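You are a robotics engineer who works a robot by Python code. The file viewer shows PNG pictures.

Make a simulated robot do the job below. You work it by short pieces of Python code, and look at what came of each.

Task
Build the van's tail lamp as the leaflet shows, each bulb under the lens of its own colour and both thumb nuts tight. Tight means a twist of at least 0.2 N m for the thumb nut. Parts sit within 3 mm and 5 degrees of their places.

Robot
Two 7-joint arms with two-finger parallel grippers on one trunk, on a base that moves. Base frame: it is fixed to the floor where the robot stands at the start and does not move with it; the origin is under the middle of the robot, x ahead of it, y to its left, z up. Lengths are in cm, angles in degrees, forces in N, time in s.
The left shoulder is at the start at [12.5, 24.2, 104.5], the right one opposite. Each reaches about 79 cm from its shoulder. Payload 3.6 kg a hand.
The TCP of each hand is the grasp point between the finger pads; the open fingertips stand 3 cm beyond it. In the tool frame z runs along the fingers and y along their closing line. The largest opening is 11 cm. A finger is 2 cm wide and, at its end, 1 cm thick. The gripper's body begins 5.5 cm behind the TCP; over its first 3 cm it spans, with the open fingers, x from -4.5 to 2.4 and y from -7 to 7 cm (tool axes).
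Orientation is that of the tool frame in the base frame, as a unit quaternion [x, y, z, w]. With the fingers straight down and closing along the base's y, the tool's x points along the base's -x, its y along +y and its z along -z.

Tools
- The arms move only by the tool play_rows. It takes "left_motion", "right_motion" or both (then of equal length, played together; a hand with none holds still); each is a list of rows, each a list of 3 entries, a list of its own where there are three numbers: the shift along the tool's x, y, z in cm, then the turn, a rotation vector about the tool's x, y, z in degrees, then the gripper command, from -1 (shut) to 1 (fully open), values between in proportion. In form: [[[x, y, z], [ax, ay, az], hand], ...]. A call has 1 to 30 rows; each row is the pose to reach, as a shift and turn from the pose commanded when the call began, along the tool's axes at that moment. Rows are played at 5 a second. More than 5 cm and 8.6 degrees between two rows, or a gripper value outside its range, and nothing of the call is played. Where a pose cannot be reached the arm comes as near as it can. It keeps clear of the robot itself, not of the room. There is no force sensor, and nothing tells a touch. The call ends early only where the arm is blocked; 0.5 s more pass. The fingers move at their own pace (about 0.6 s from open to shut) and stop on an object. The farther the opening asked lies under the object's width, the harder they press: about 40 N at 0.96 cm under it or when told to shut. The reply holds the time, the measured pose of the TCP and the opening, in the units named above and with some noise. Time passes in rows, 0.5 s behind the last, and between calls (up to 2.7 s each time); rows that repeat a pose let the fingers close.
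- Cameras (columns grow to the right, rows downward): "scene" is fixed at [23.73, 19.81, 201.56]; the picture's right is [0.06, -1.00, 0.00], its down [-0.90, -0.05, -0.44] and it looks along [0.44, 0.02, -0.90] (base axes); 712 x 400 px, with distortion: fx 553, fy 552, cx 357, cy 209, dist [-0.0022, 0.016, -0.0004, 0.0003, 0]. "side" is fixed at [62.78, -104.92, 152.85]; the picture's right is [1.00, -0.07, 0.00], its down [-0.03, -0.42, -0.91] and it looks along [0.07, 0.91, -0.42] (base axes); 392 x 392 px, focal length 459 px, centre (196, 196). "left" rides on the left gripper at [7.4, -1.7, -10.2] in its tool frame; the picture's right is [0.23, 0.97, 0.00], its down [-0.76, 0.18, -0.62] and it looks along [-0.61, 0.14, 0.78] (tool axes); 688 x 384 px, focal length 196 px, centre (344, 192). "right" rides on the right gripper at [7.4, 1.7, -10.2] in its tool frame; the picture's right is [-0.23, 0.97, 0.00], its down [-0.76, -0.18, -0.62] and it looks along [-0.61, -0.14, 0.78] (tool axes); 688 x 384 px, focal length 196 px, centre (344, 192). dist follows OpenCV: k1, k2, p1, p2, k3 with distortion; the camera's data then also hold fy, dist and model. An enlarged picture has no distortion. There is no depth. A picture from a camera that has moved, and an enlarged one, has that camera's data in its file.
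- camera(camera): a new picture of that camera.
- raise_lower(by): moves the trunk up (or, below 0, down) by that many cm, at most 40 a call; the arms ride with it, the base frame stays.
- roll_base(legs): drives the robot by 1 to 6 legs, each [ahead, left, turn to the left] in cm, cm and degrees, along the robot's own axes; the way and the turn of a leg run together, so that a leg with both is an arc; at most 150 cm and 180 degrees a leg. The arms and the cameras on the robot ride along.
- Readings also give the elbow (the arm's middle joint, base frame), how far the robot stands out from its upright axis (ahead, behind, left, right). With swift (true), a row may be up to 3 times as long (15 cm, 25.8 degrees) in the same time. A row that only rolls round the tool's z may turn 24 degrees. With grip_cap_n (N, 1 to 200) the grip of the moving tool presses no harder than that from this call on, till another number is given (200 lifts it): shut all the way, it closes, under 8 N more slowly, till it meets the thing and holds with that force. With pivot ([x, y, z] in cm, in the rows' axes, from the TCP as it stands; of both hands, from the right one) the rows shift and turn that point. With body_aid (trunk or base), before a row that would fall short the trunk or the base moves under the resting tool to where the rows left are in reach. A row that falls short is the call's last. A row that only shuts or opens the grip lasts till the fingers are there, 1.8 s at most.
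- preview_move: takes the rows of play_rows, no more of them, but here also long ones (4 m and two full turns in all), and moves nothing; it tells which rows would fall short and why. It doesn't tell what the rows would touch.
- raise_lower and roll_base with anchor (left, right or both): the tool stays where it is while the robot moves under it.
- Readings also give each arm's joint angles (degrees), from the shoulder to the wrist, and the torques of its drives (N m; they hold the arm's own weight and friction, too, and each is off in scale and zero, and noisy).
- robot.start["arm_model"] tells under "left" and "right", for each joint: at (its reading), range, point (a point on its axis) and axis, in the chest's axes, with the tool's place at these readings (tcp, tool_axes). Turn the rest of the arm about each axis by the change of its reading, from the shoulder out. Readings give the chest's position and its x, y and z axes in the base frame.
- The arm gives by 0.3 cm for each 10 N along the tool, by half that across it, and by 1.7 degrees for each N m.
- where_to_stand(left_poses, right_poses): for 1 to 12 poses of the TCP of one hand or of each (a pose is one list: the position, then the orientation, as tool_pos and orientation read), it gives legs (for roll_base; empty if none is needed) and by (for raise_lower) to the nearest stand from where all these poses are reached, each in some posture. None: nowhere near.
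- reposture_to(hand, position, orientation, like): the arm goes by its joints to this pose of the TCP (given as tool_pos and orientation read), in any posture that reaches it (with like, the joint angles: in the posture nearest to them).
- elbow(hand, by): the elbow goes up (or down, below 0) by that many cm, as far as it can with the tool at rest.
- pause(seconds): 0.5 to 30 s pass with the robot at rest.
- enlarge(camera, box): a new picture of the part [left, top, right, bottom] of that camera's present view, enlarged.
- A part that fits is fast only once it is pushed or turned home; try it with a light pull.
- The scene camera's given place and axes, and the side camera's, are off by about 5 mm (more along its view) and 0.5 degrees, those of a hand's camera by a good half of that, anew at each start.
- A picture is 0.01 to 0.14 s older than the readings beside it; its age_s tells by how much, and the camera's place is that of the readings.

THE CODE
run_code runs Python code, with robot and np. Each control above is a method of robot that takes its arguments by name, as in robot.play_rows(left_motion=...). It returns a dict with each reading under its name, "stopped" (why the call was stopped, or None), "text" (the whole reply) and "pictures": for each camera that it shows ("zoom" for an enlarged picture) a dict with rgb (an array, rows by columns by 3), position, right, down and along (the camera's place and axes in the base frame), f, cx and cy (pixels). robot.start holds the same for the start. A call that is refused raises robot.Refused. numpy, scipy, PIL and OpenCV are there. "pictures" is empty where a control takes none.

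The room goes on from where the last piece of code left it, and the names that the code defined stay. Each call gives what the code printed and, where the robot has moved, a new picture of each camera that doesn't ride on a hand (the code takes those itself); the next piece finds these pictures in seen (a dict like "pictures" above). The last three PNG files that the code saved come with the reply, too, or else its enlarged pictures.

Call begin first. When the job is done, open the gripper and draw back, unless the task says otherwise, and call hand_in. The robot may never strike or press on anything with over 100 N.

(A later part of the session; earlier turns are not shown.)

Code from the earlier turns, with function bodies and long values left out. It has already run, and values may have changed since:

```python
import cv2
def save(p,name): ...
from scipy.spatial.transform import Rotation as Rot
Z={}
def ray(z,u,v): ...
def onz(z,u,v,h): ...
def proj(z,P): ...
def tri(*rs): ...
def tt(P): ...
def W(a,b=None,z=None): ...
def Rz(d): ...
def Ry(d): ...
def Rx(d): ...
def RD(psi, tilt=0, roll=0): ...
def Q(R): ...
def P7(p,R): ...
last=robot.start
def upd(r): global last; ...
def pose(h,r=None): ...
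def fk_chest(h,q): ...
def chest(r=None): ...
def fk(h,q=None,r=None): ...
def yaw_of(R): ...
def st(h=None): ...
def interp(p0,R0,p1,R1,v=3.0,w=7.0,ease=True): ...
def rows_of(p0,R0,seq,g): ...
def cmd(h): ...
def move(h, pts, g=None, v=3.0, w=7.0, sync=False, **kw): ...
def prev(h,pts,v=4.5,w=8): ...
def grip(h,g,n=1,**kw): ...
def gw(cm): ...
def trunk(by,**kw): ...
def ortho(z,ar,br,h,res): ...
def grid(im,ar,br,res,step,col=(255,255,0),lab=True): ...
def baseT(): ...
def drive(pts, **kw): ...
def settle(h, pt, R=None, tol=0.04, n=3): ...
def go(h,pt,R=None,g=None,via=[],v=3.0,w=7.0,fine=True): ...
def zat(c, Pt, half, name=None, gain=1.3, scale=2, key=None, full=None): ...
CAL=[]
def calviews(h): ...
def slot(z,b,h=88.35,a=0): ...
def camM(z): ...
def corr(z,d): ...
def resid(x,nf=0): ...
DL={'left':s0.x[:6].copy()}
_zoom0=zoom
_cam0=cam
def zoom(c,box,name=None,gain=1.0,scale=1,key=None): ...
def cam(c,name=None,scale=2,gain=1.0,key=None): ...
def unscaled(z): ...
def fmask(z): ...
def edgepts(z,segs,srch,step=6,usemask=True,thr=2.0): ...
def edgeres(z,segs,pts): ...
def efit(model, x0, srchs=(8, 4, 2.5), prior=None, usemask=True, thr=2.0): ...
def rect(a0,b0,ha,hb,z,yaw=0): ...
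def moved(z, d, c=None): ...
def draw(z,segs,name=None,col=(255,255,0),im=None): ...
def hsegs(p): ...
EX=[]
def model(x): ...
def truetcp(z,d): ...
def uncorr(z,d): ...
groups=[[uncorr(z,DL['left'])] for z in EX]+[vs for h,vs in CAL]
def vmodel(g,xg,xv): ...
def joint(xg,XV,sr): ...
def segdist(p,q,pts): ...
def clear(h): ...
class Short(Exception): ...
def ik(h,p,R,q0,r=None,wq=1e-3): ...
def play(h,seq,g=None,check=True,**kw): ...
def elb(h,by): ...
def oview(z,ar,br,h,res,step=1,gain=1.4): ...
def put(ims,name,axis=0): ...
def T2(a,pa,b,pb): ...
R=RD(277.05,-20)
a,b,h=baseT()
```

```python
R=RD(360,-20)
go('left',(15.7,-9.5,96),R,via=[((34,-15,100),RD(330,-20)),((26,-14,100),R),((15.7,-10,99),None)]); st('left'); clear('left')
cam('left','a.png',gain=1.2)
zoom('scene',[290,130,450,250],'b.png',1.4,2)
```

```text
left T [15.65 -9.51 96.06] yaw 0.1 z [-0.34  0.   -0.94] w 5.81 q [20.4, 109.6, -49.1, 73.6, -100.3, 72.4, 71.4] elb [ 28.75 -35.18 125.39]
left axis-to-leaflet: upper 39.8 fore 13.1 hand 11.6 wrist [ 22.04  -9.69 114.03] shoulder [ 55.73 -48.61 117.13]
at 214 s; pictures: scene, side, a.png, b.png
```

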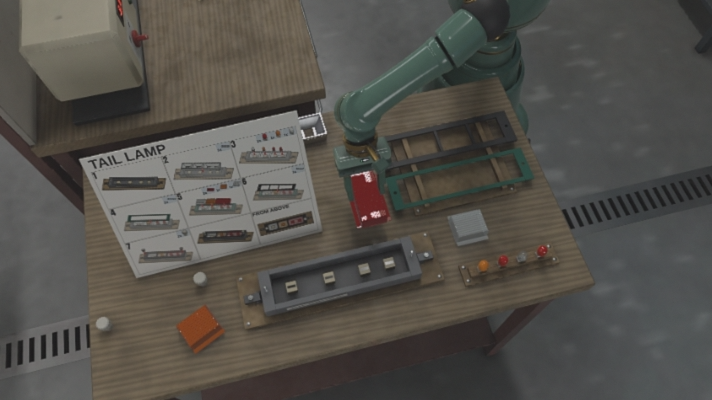

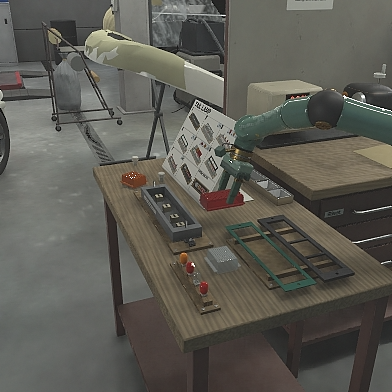

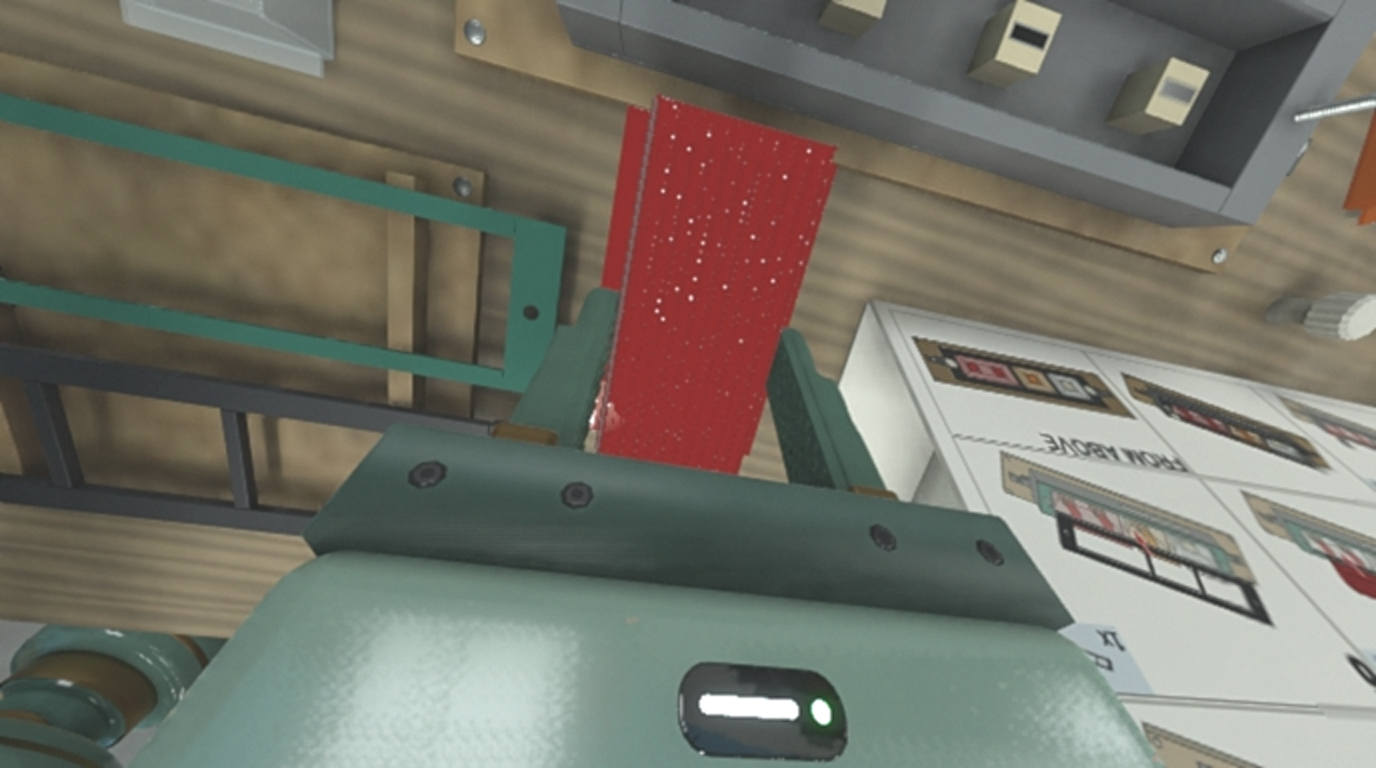

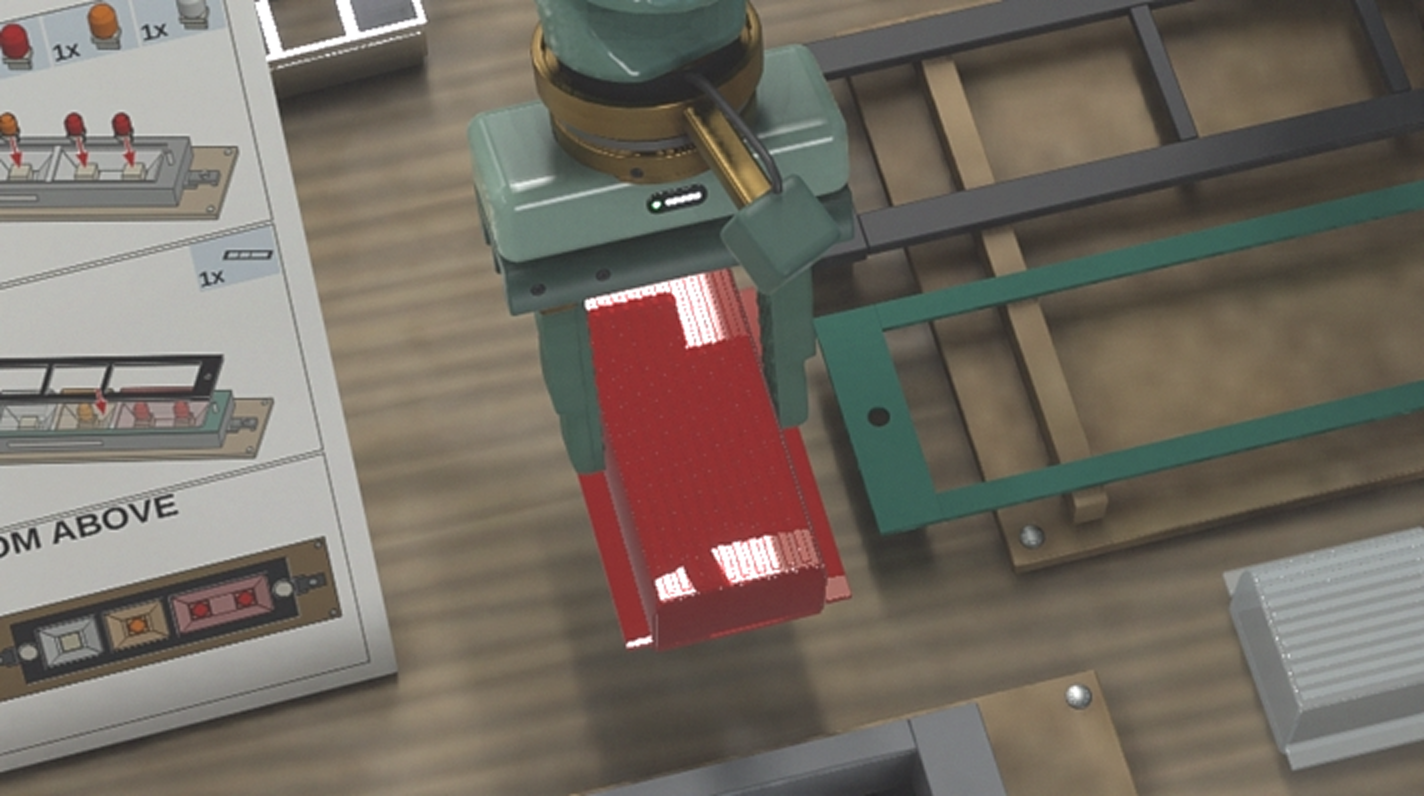

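```python
go('left',(15.7,-9.0,90.3),R,v=1.5)
go('left',(15.7,-9.0,89.5),R,v=0.4,fine=False); st('left'); clear('left')
grip('left',gw(8),3)
go('left',(17,-10,99),R,via=[((15.7,-9.0,93),None)],v=2,fine=False)
cam('left','a.png',gain=1.2)
go('left',(40.5,-12,102),RD(272),via=[((26,-14,101),R),((34,-15,102),RD(320,-10))],fine=False); st('left'); clear('left')
```

```text
left T [15.74 -8.9  89.75] yaw 0.2 z [-0.35 -0.   -0.94] w 5.81 q [17.1, 100.5, -46.7, 68.9, -105.9, 69.2, 75.5] elb [ 28.79 -33.77 121.23]
left axis-to-leaflet: upper 36.8 fore 11.0 hand 10.4 wrist [ 22.26  -8.92 107.48] shoulder [ 55.73 -48.6  117.13]
left T [ 40.56 -11.88 101.81] yaw -88.1 z [-0.01  0.   -1.  ] w 8.0 q [23.0, 117.9, -31.3, 108.9, -91.3, 80.6, 8.3] elb [ 30.07 -37.14 130.67]
left axis-to-leaflet: upper 43.5 fore 21.3 hand 18.8 wrist [ 40.72 -12.15 120.9 ] shoulder [ 55.68 -48.72 117.2 ]
at 225 s; pictures: scene, side, a.png
```

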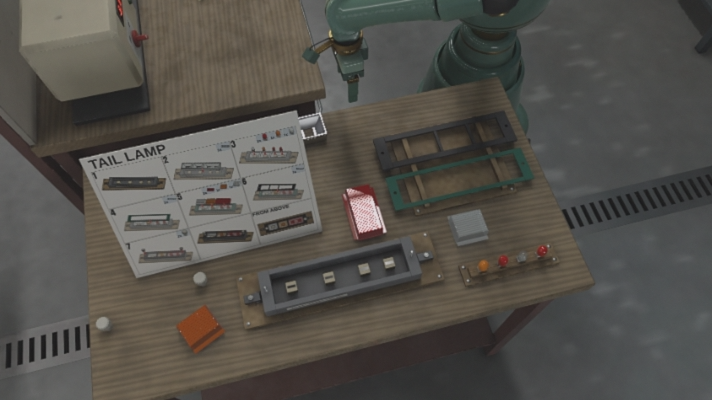

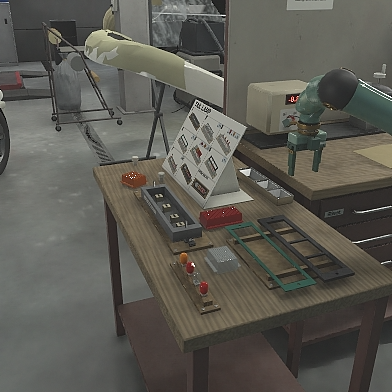

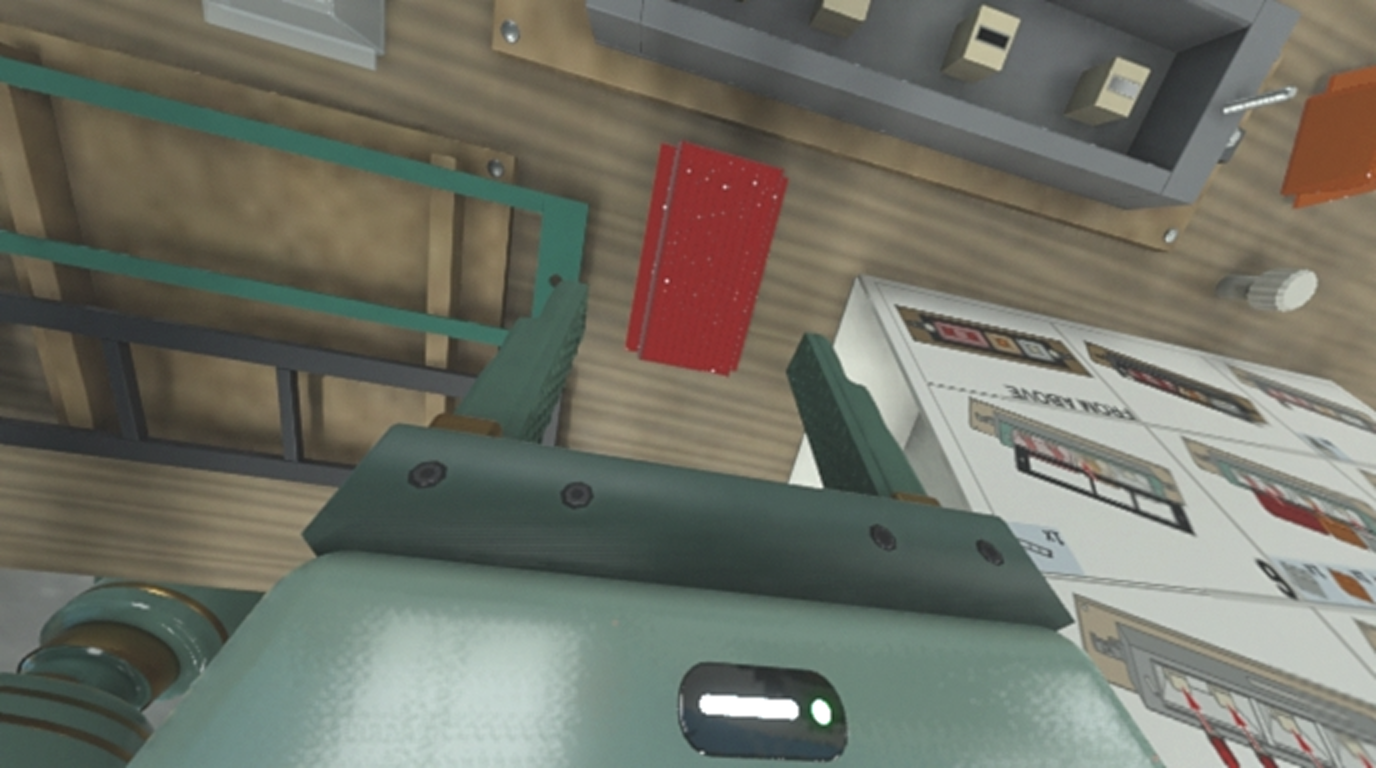

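```python
a,b,h=baseT(); drive([(a,b+18,h)]); st('left'); clear('left')
R=RD(271.8)
go('left',(38.9,15,103),R,g=gw(8.5)); st('left'); clear('left')
upd(robot.pause(seconds=0.5))
zr=zat('left',(39,9,87.7),190,'a.png',key='r4')
zf=zoom('left',[250,120,430,220],'b.png',1.8,2,key='fing')
put([oview(zr,(34,44),(-7,26),87.7,0.024)],'c.png')
```

```text
base [ 74.3 -48.2  64.4]
left T [ 40.64   5.84 101.89] yaw -88.0 z [-0.01  0.   -1.  ] w 8.0 q [23.2, 118.0, -31.5, 109.0, -91.3, 80.5, 8.6] elb [ 30.17 -19.14 130.76]
left axis-to-leaflet: upper 28.6 fore 15.9 hand 12.9 wrist [ 40.74   5.84 120.95] shoulder [ 55.73 -30.67 117.19]
left T [ 38.94  14.9  103.13] yaw -87.9 z [-0.01 -0.   -1.  ] w 8.48 q [-7.3, 114.5, -2.5, 83.0, -89.9, 89.1, -6.0] elb [ 32.88 -12.48 128.68]
left axis-to-leaflet: upper 23.1 fore 15.9 hand 11.5 wrist [ 39.15  14.95 122.2 ] shoulder [ 55.79 -30.69 117.21]
at 231 s; pictures: scene, side, a.png, b.png, c.png
```

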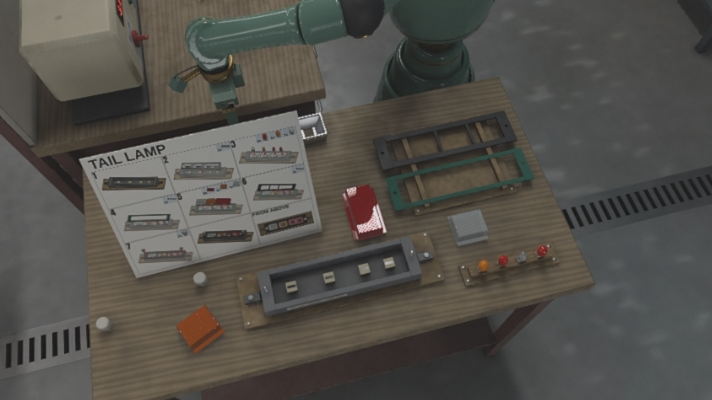

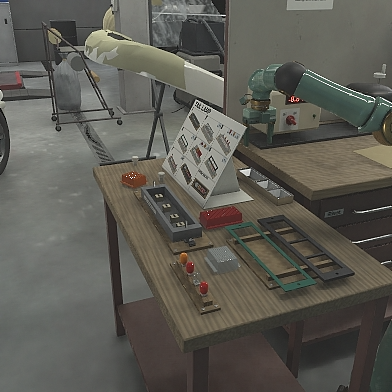

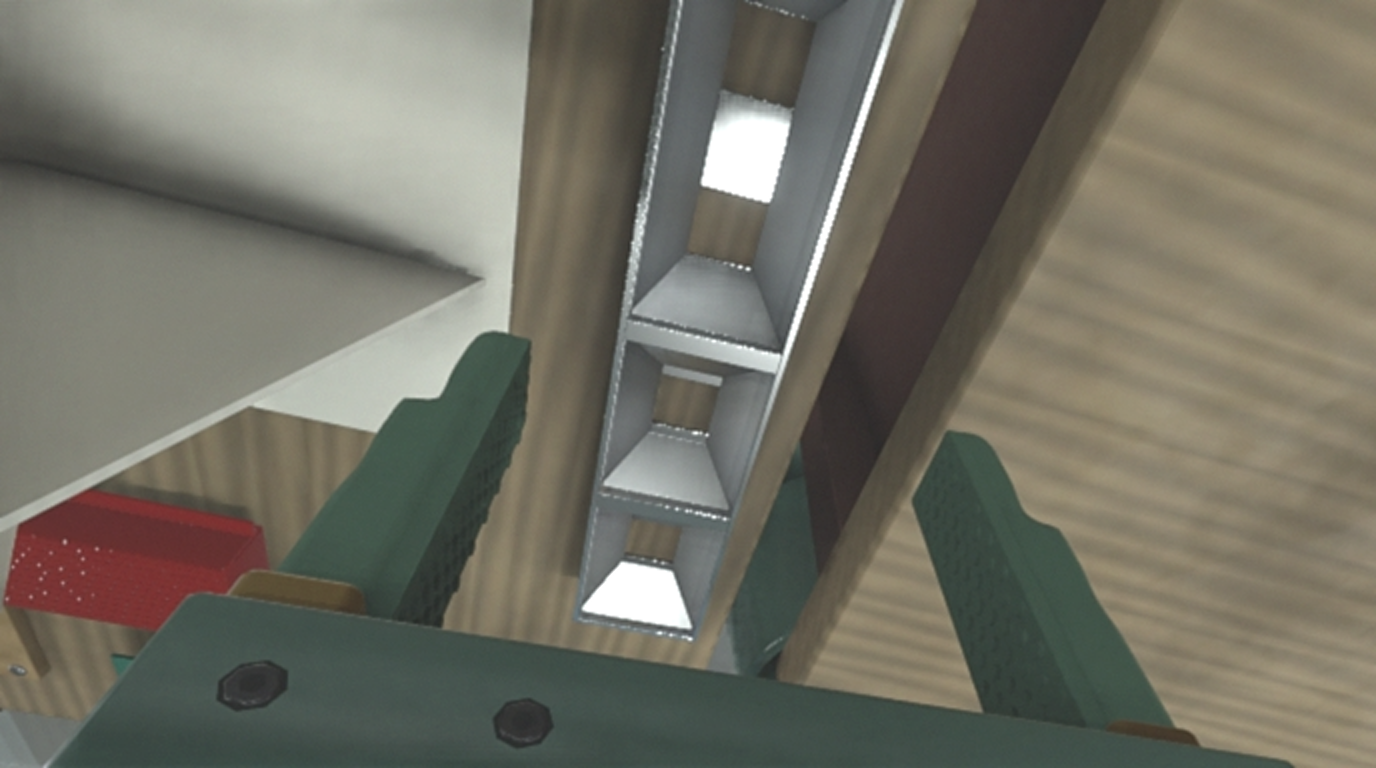

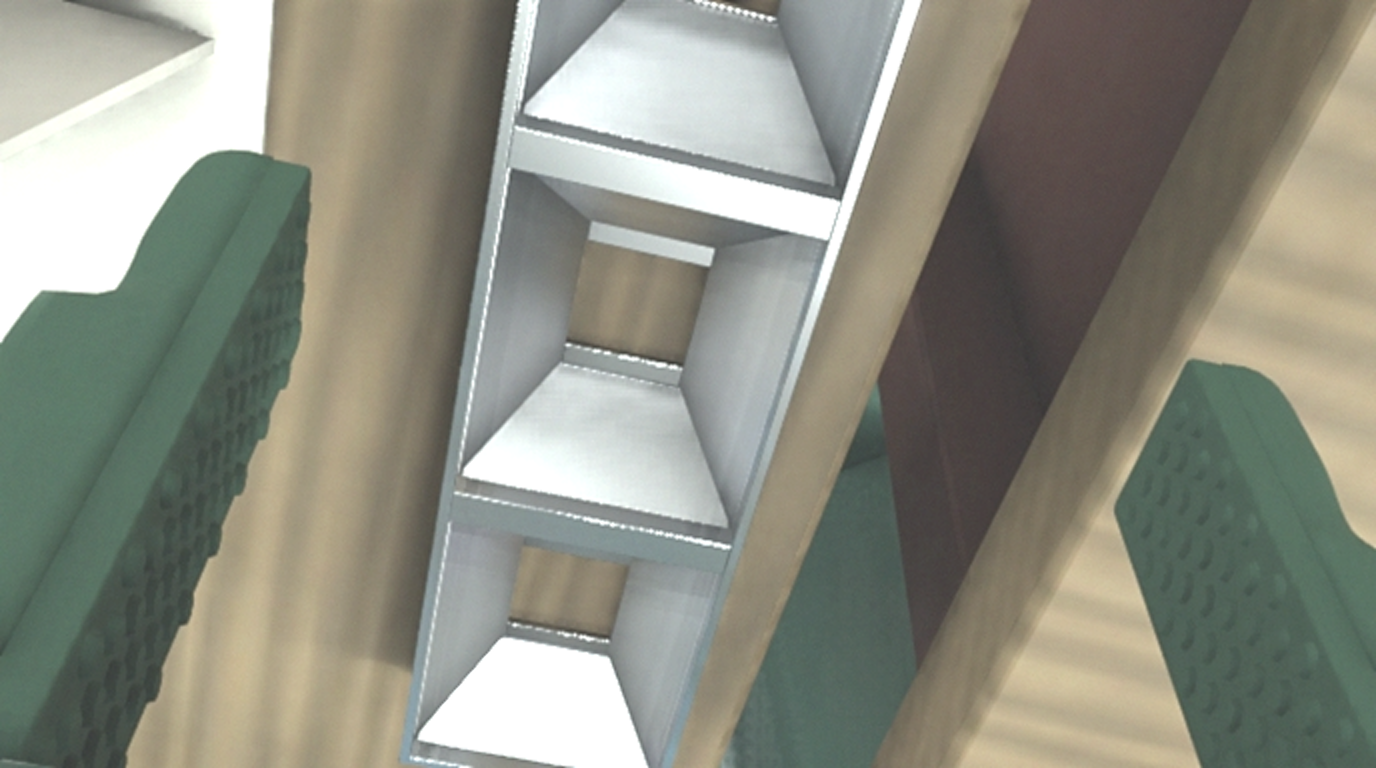

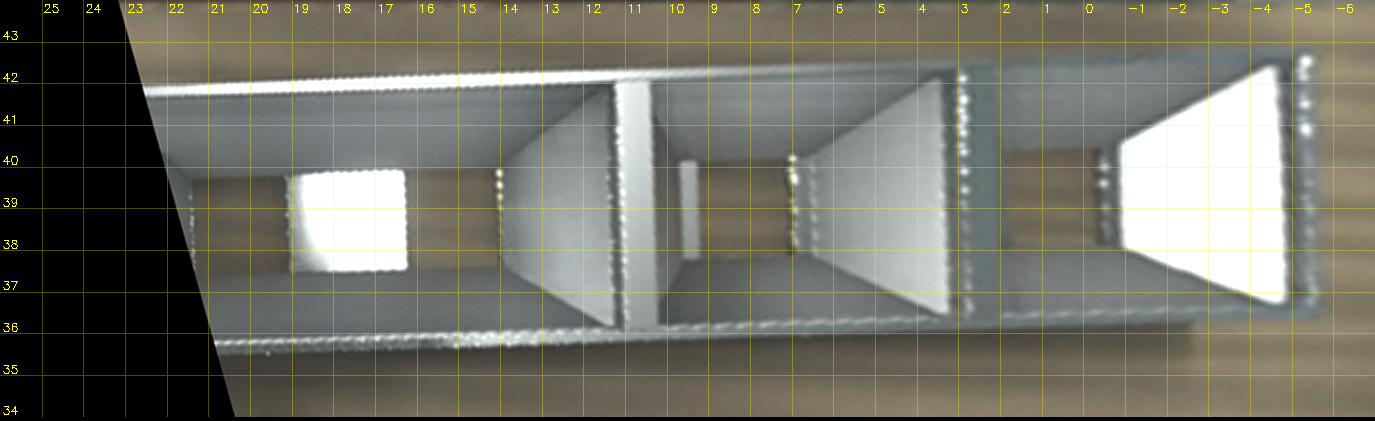

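```python
def tray(z,u,v):
    o,d=ray(z,u,v); p,Rm=z['tcp']; return Rm.T@(o-p),Rm.T@d
def onplane(od,ax,val):
    o,d=od; return o+d*(val-o[ax])/d[ax]
w=zf['w']
print(tray(zf,0,0)[0])
print([onplane(tray(zf,*p),1,-w/2) for p in [(310,169),(303,330)]],[onplane(tray(zf,*p),1,w/2) for p in [(1190,360),(1115,510)]])
print([onplane(tray(zf,*p),2,3) for p in [(310,169),(303,330),(1190,360),(1115,510)]])
go('left',(39.08,9.03,93),R,via=[((39.08,9.03,99),None)],v=2.5); clear('left')
go('left',(39.08,9.03,89.7),R,v=1.2); st('left'); clear('left')
cam('left','a.png',gain=1.2)
zoom('side',[215,145,305,235],'b.png',1.3,3,key='Rs2')
```

```text
[ 7.43 -1.8  -9.85]
[array([ 0.44, -4.24,  3.97]), array([-1.59, -4.24,  4.27])] [array([1.27, 4.24, 2.35]), array([-0.54,  4.24,  2.33])]
[array([ 0.93, -4.07,  3.  ]), array([-0.78, -4.02,  3.  ]), array([0.94, 4.56, 3.  ]), array([-0.98,  4.57,  3.  ])]
left axis-to-leaflet: upper 21.6 fore 9.4 hand 11.4 wrist [ 39.08   8.89 112.07] shoulder [ 55.77 -30.7  117.21]
left T [39.15  8.95 89.69] yaw -88.6 z [ 0.  0. -1.] w 8.48 q [8.9, 101.1, -26.9, 98.2, -101.9, 72.6, 10.5] elb [ 29.07 -14.92 122.38]
left axis-to-leaflet: upper 19.8 fore 8.1 hand 11.6 wrist [ 39.06   8.81 108.75] shoulder [ 55.77 -30.71 117.21]
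at 237 s; pictures: scene, side, a.png, b.png
```

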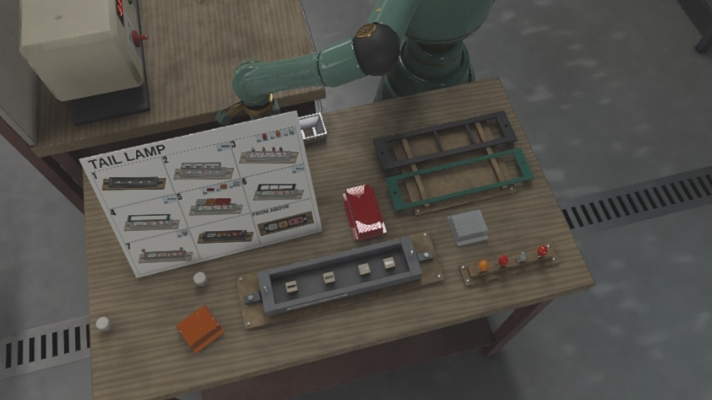

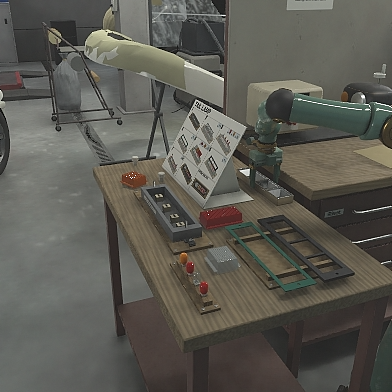

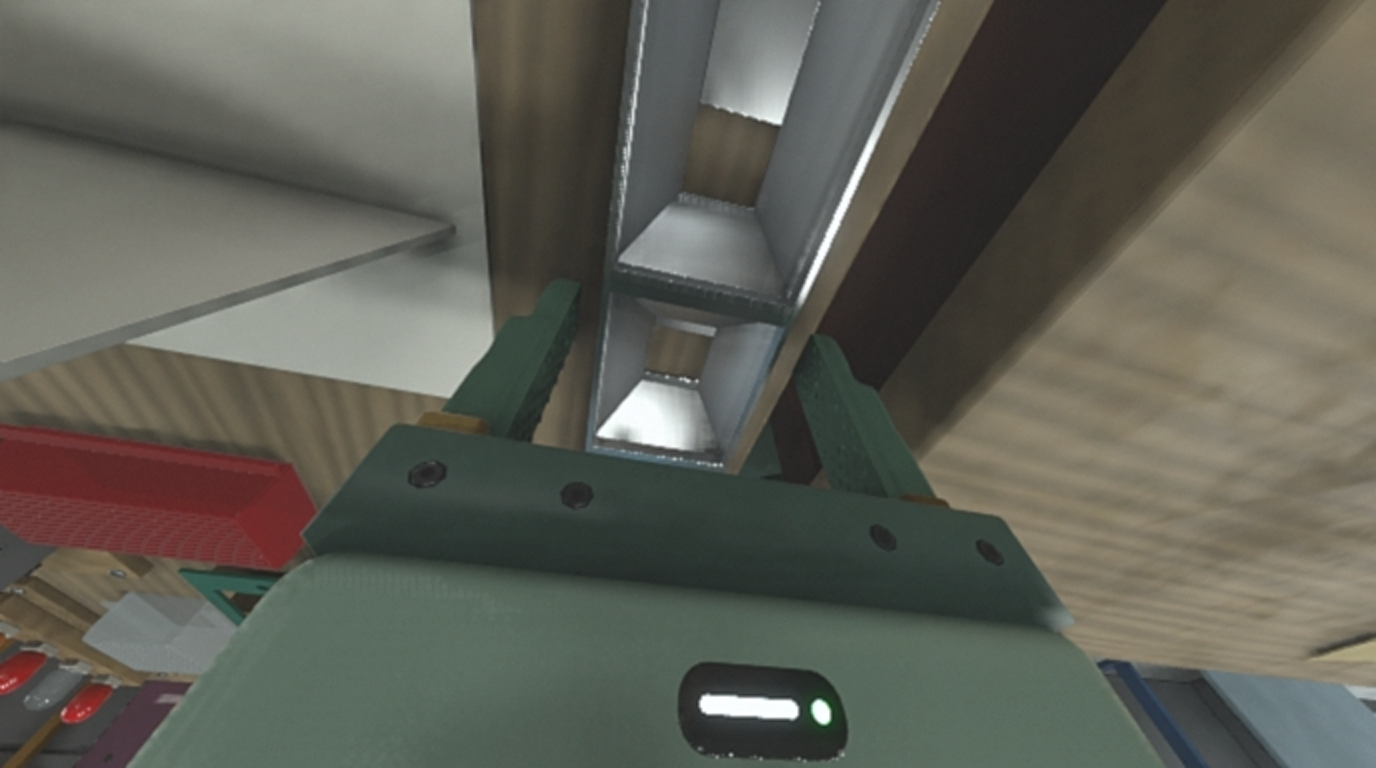

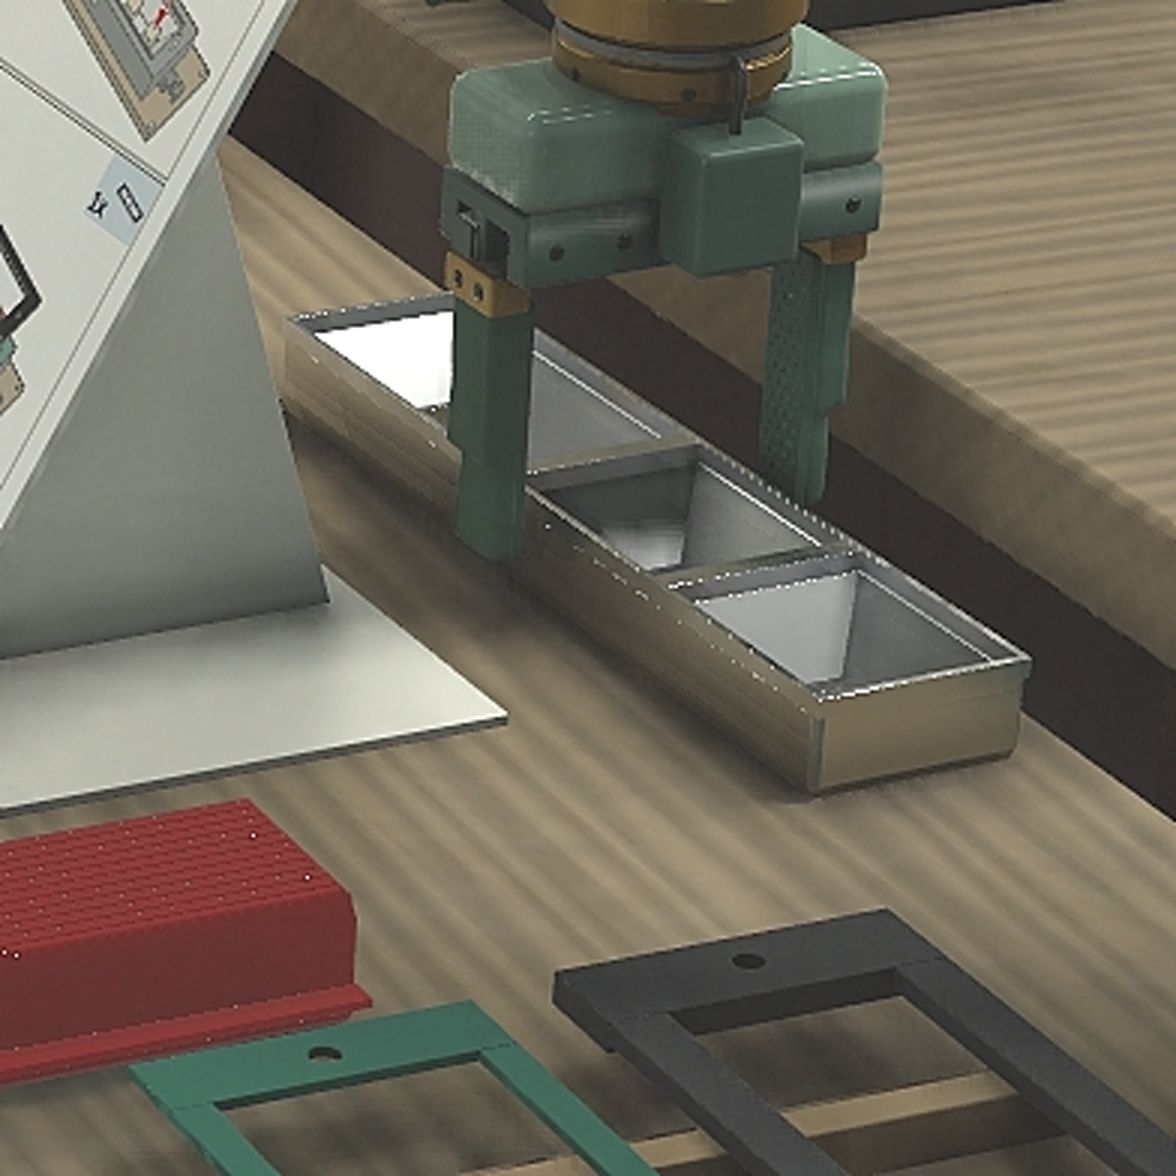

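```python
zA=zoom('left',[250,110,430,210],None,1.4,2,key='g0')
grip('left',-1,7,grip_cap_n=20); st('left')
zB=zoom('left',[250,110,430,210],None,1.4,2,key='g1')
def tortho(z,xr,yr,zt,res,step=1,gain=1.4):
    # rectify on the tool-frame plane z=zt; picture up = tool +x, picture right = tool +y
    x=np.arange(xr[1],xr[0],-res); y=np.arange(yr[0],yr[1],res); Y,X=np.meshgrid(y,x); p,Rm=z['tcp']
    P=np.stack([X,Y,np.full_like(X,zt)],-1)@Rm.T+p; uv=proj(unscaled(z),P).astype(np.float32)
    im=np.clip(cv2.remap(np.asarray(z['rgb']),uv[...,0],uv[...,1],cv2.INTER_CUBIC)*float(gain),0,255).astype(np.uint8); ov=im.copy(); col=(255,255,0)
    xs=np.arange(np.ceil(xr[0]/step)*step,xr[1],step); ys=np.arange(np.ceil(yr[0]/step)*step,yr[1],step)
    for a in xs: v=int(round((xr[1]-a)/res)); cv2.line(ov,(0,v),(im.shape[1],v),col,1)
    for b in ys: u=int(round((b-yr[0])/res)); cv2.line(ov,(u,0),(u,im.shape[0]),col,1)
    im=cv2.addWeighted(im,.7,ov,.3,0)
    for a in xs: cv2.putText(im,'%g'%round(a,2),(2,int((xr[1]-a)/res)-2),0,.4,col,1)
    for b in ys: cv2.putText(im,'%g'%round(b,2),(int((b-yr[0])/res)+2,12),0,.4,col,1)
    return im
go('left',(39.08,9.03,92),R,v=0.8,fine=False); st('left')
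zC=zoom('left',[250,110,430,210],None,1.4,2,key='g2')
put([tortho(z,(-3,4),(-5.5,5.5),2.0,0.024) for z in (zA,zB,zC)],'a.png',1)
put([zB['im']],'b.png')
zoom('side',[215,145,305,235],'c.png',1.3,3,key='Rs3')
```

```text
left T [39.18  8.96 89.74] yaw -88.4 z [ 0.  0. -1.] w 6.45 q [8.8, 101.0, -26.7, 98.1, -102.1, 72.8, 10.4] elb [ 29.07 -14.92 122.38]
left T [38.95  8.93 91.93] yaw -88.4 z [ 0.  0. -1.] w 6.45 q [10.8, 104.3, -27.6, 99.2, -99.2, 73.8, 9.4] elb [ 29.22 -15.21 123.62]
at 241 s; pictures: scene, side, a.png, b.png, c.png
```

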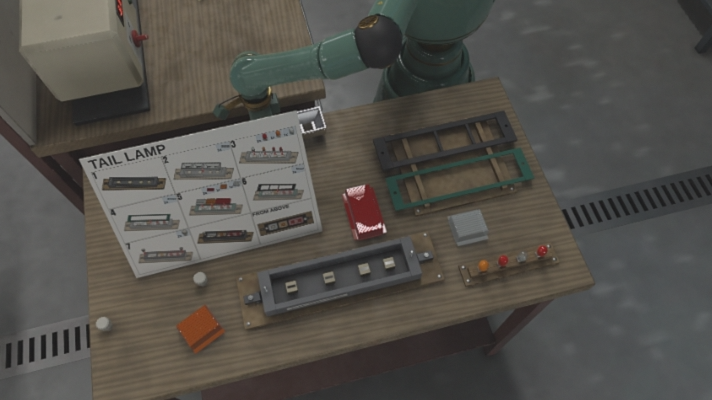

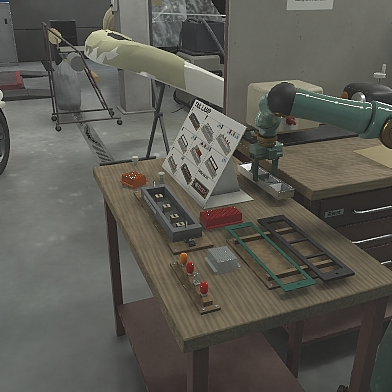

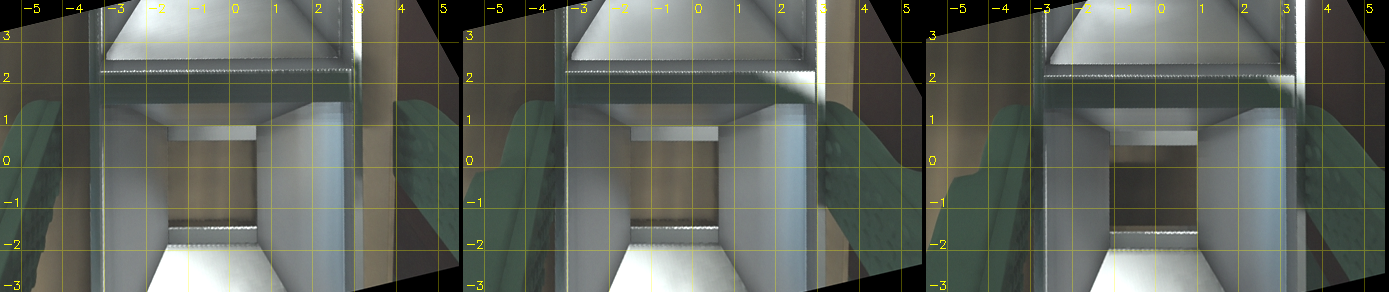

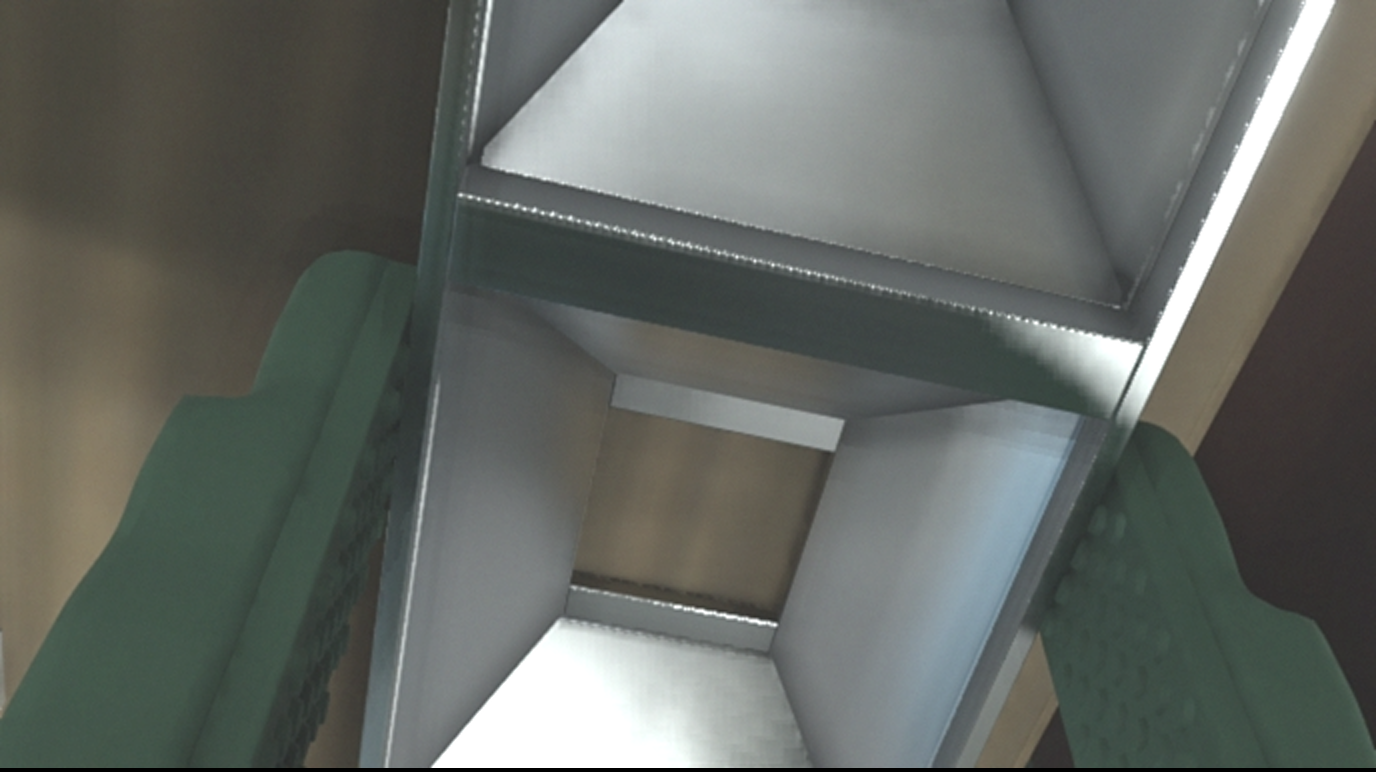

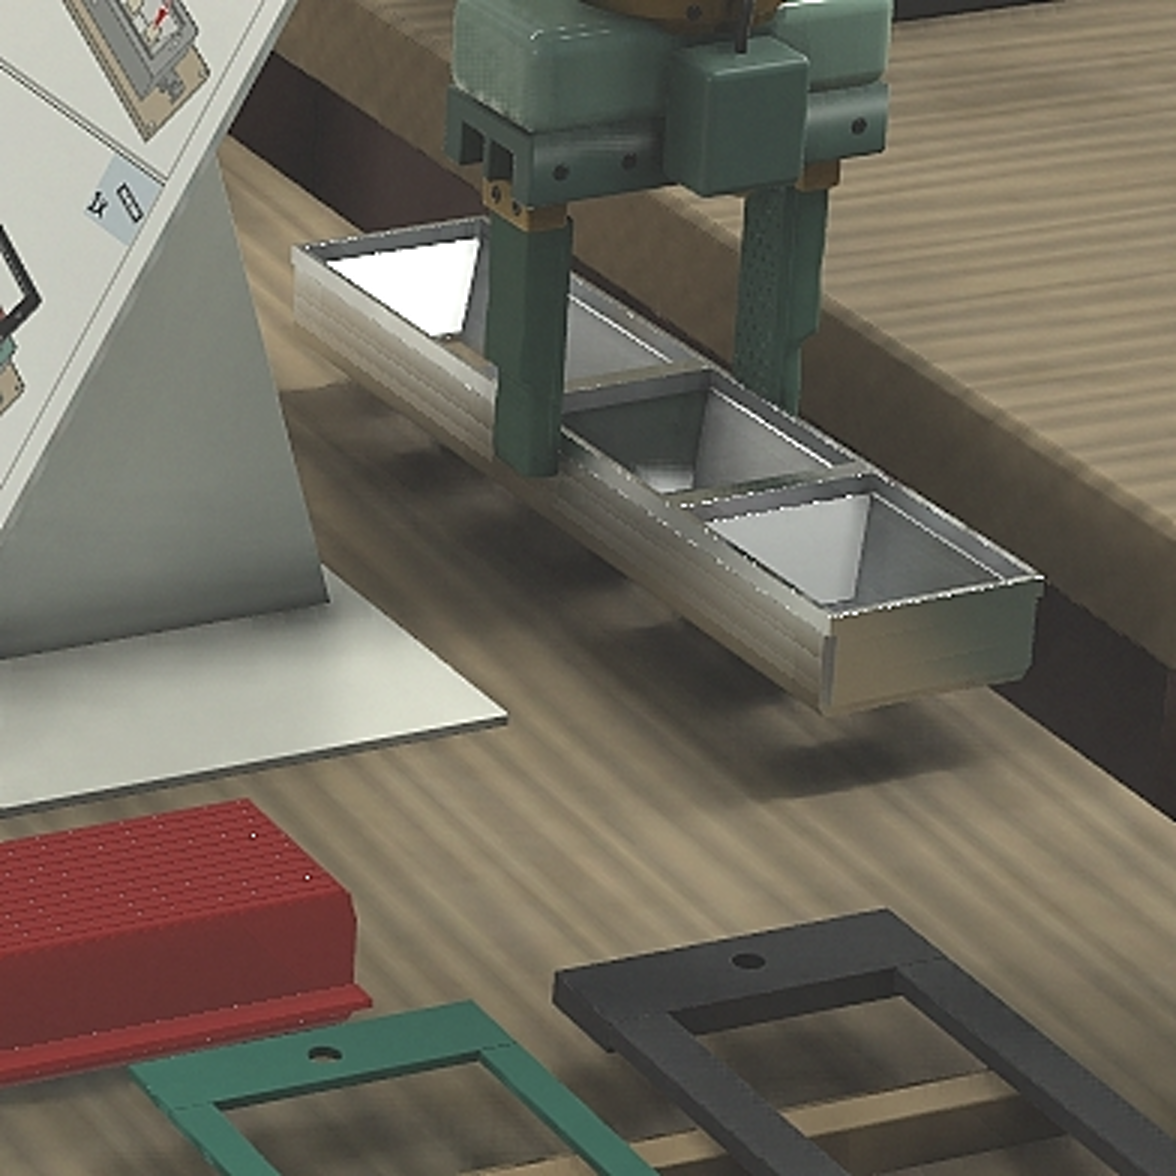

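```python
def rel(z):
    p,Rm=z['tcp']; return Rm.T@(z['position']-p),Rm.T@camM(z)
allv=[corr(vs[0],DL['left']) for h,vs in CAL]+[corr(g[0],DL['left']) for g in groups[:len(EX)]]
cs=np.array([rel(z)[0] for z in allv]); Ms=Rot.from_matrix([rel(z)[1] for z in allv]); CM=Ms.mean().as_matrix(); CP=cs.mean(0)
print(CP,cs.std(0),(Ms*Ms.mean().inv()).as_rotvec(degrees=True).std(0))
for k in('fing','g0','g1','g2','rl','r4'): print(k,rel(Z[k])[0],Rot.from_matrix(rel(Z[k])[1]@CM.T).as_rotvec(degrees=True))
for i in range(3):
    upd(robot.pause(seconds=0.5)); z=cam('left',key='_f'); print(tt(pose('left')[0]),rel(z)[0],tt(z['position']))
put([Z['g1']['im'][::2,::2],Z['g2']['im'][::2,::2]],'a.png',1)
```

```text
[ 7.49 -2.06 -9.9 ] [0.11 0.11 0.08] [0.07 0.08 0.07]
fing [ 7.43 -1.8  -9.85] [0.04 0.03 0.01]
g0 [ 7.56 -1.95 -9.89] [ 0.01  0.08 -0.02]
g1 [ 7.5  -2.12 -9.8 ] [-0.04  0.1   0.18]
g2 [ 7.44 -1.76 -9.83] [-0.09 -0.01  0.09]
rl [ 7.47 -2.04 -9.85] [-0.16  0.08  0.09]
r4 [ 7.43 -1.8  -9.85] [0.04 0.03 0.01]
[38.96  8.92 91.93] [ 7.44 -1.76 -9.82] [ 36.99  16.28 101.77]
[38.96  8.92 91.92] [ 7.44 -1.76 -9.82] [ 36.99  16.28 101.76]
[38.96  8.92 91.92] [ 7.44 -1.76 -9.82] [ 36.99  16.28 101.76]
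at 242 s; pictures: scene, side, a.png
```

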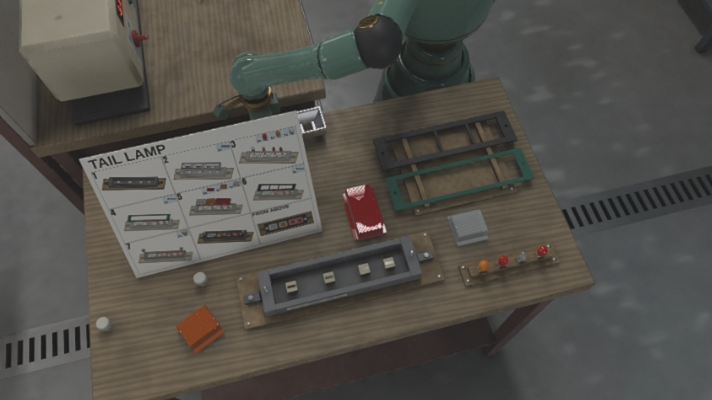

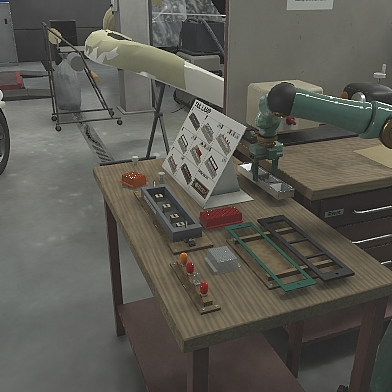

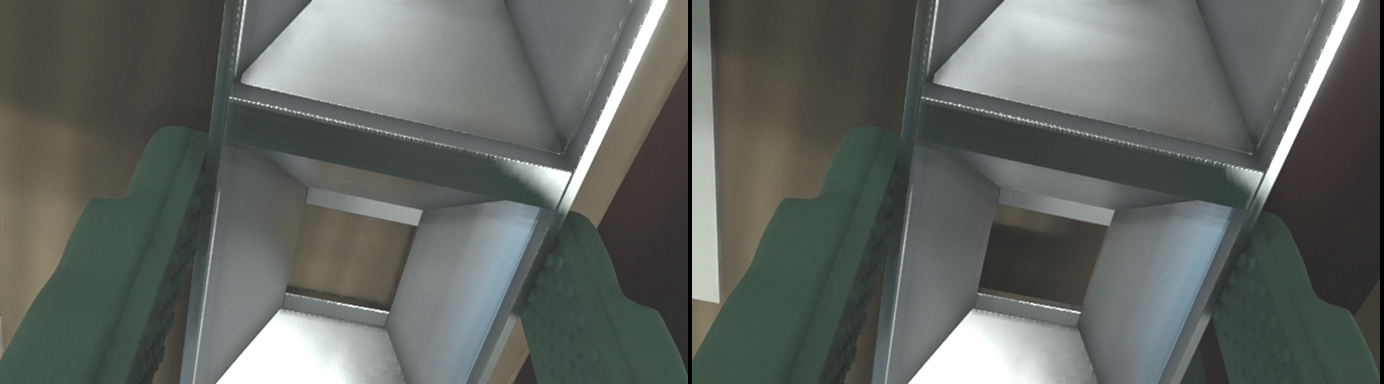

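```python
def fuse(z):
    p,Rm=z['tcp']; Rc=camM(z)@CM.T; pc=z['position']-Rc@CP
    R2=Rot.from_matrix([Rm,Rc]).mean().as_matrix(); p2=(p+pc)/2
    if np.linalg.norm(p-pc)>0.6: print('pose mismatch',p-pc); p2,R2=pc,Rc
    z=dict(z); z['tcp']=(p2,R2); z['position']=p2+R2@CP; z['right'],z['down'],z['along']=(R2@CM).T; return z
def _post(z,c,k):
    if c in DL: z=corr(z,DL[c])
    if c in('left','right'): z['tcp']=pose(c); z['cmd']=cmd(c); z['w']=last[c+'_gripper_width']
    if c=='left': z=fuse(z)
    Z[k]=z; return z
def zoom(c,box,name=None,gain=1.0,scale=1,key=None): return _post(_zoom0(c,box,name,gain,scale,key),c,key or name)
def cam(c,name=None,scale=2,gain=1.0,key=None): return _post(_cam0(c,name,scale,gain,key),c,key or name)
def zat(c,Pt,half,name=None,gain=1.3,scale=2,key=None,full=None):
    f=unscaled(full or cam(c,key='_f',scale=1))
    H_,W_=f['rgb'].shape[:2]; u,v=proj(f,W(Pt)); hh=half*H_/W_
    u=np.clip(u,half,W_-half); v=np.clip(v,hh,H_-hh)
    return zoom(c,[u-half,v-hh,u+half,v+hh],name,gain,scale,key=key or name or '_z')
go('left',(40.5,8,103),RD(271),via=[((39.3,9,96),None)],v=2,fine=False); st('left'); clear('left')
a,b,h=baseT(); drive([(a+1,-93,h)]); st(); cam('left','a.png')
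```

```text
left T [ 40.66   7.81 102.82] yaw -89.0 z [ 0.  0. -1.] w 6.45 q [19.6, 116.6, -25.8, 104.1, -91.1, 84.3, 4.1] elb [ 30.22 -17.88 130.27]
left axis-to-leaflet: upper 27.3 fore 16.2 hand 12.9 wrist [ 40.57   7.79 121.87] shoulder [ 55.75 -30.57 116.94]
base [ 75.2 -92.6  63.7]
left T [ 42.22 -36.19 102.74] yaw -89.7 z [-0.  0. -1.] w 6.45 q [19.5, 116.6, -25.8, 104.1, -91.2, 84.3, 4.1] elb [ 31.71 -61.89 130.03]
right T [ 97.1  -66.11 119.95] yaw 64.2 z [ 0. -0. -1.] w 11.0 q [135.6, 28.4, -84.9, 114.7, -91.2, 118.0, -130.4] elb [121.2  -81.03 134.36]
base T [ 75.16 -92.59] hd 63.7 chest [ 77.72 -87.3  117.33] travel [-28.6, 47.7] out [44.3, 32.3, 61.9, 42.3] t 247.1
at 247 s; pictures: scene, side, a.png
```

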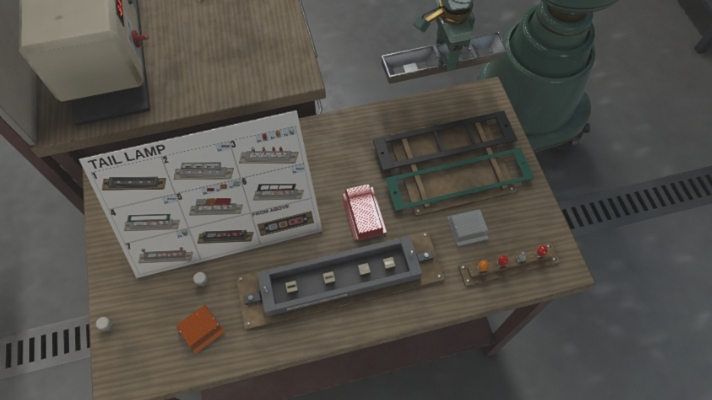

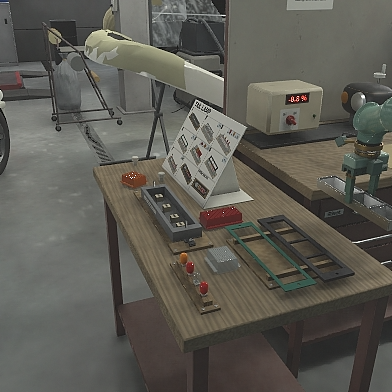

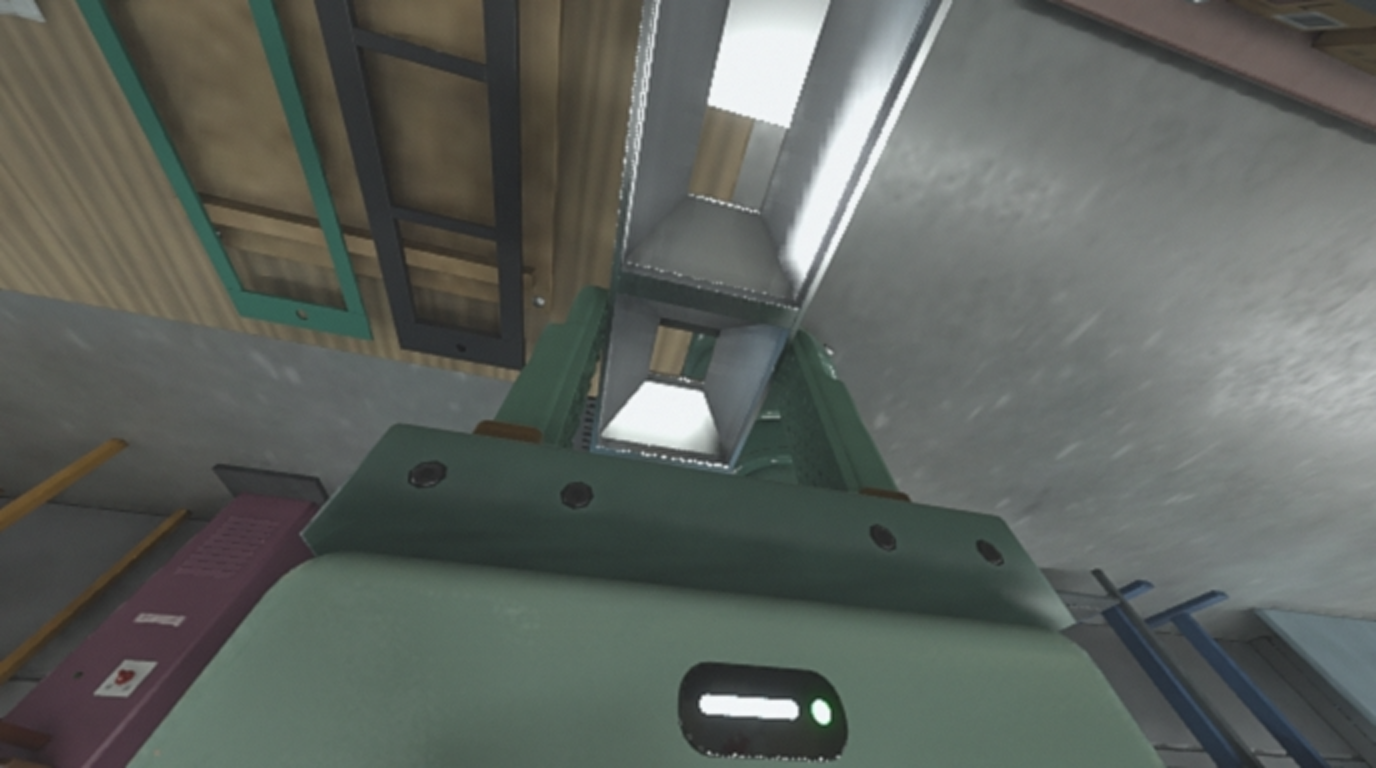

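```python
def RB(ahead,left,z):
    a,b,h=baseT(); return np.array([a,b,z])+Rz(h)@np.array([ahead,left,0])
h=baseT()[2]
go('left',RB(42,20,104),RD(h+90),via=[(RB(44,38,104),RD(h+150))],fine=False); st('left')
drive([(-54,-93,h),(-54,-93,0),(-52,-14,0)]); st()
cam('left','a.png')
```

```text
left T [ 75.95 -46.37 104.11] yaw 153.8 z [ 0.01  0.   -1.  ] w 6.45 q [-37.1, 139.1, 48.9, 121.1, -88.4, 79.4, -48.9] elb [ 48.78 -49.41 133.08]
base [-50.8 -12.2  -0.1]
left T [ -9.21   7.64 104.26] yaw 89.8 z [ 0. -0. -1.] w 6.45 q [-37.0, 139.1, 48.8, 121.0, -88.4, 79.5, -49.1] elb [-23.69  30.83 133.07]
right T [-17.84 -20.13 120.1 ] yaw 0.3 z [ 0. -0. -1.] w 11.0 q [135.2, 28.4, -85.1, 114.9, -91.3, 117.7, -130.2] elb [-20.05 -48.67 134.53]
base T [-50.85 -12.23] hd -0.1 chest [-45.22 -12.15 117.56] travel [-28.9, 47.4] out [47.5, 32.8, 50.6, 42.2] t 267.3
at 267 s; pictures: scene, side, a.png
```

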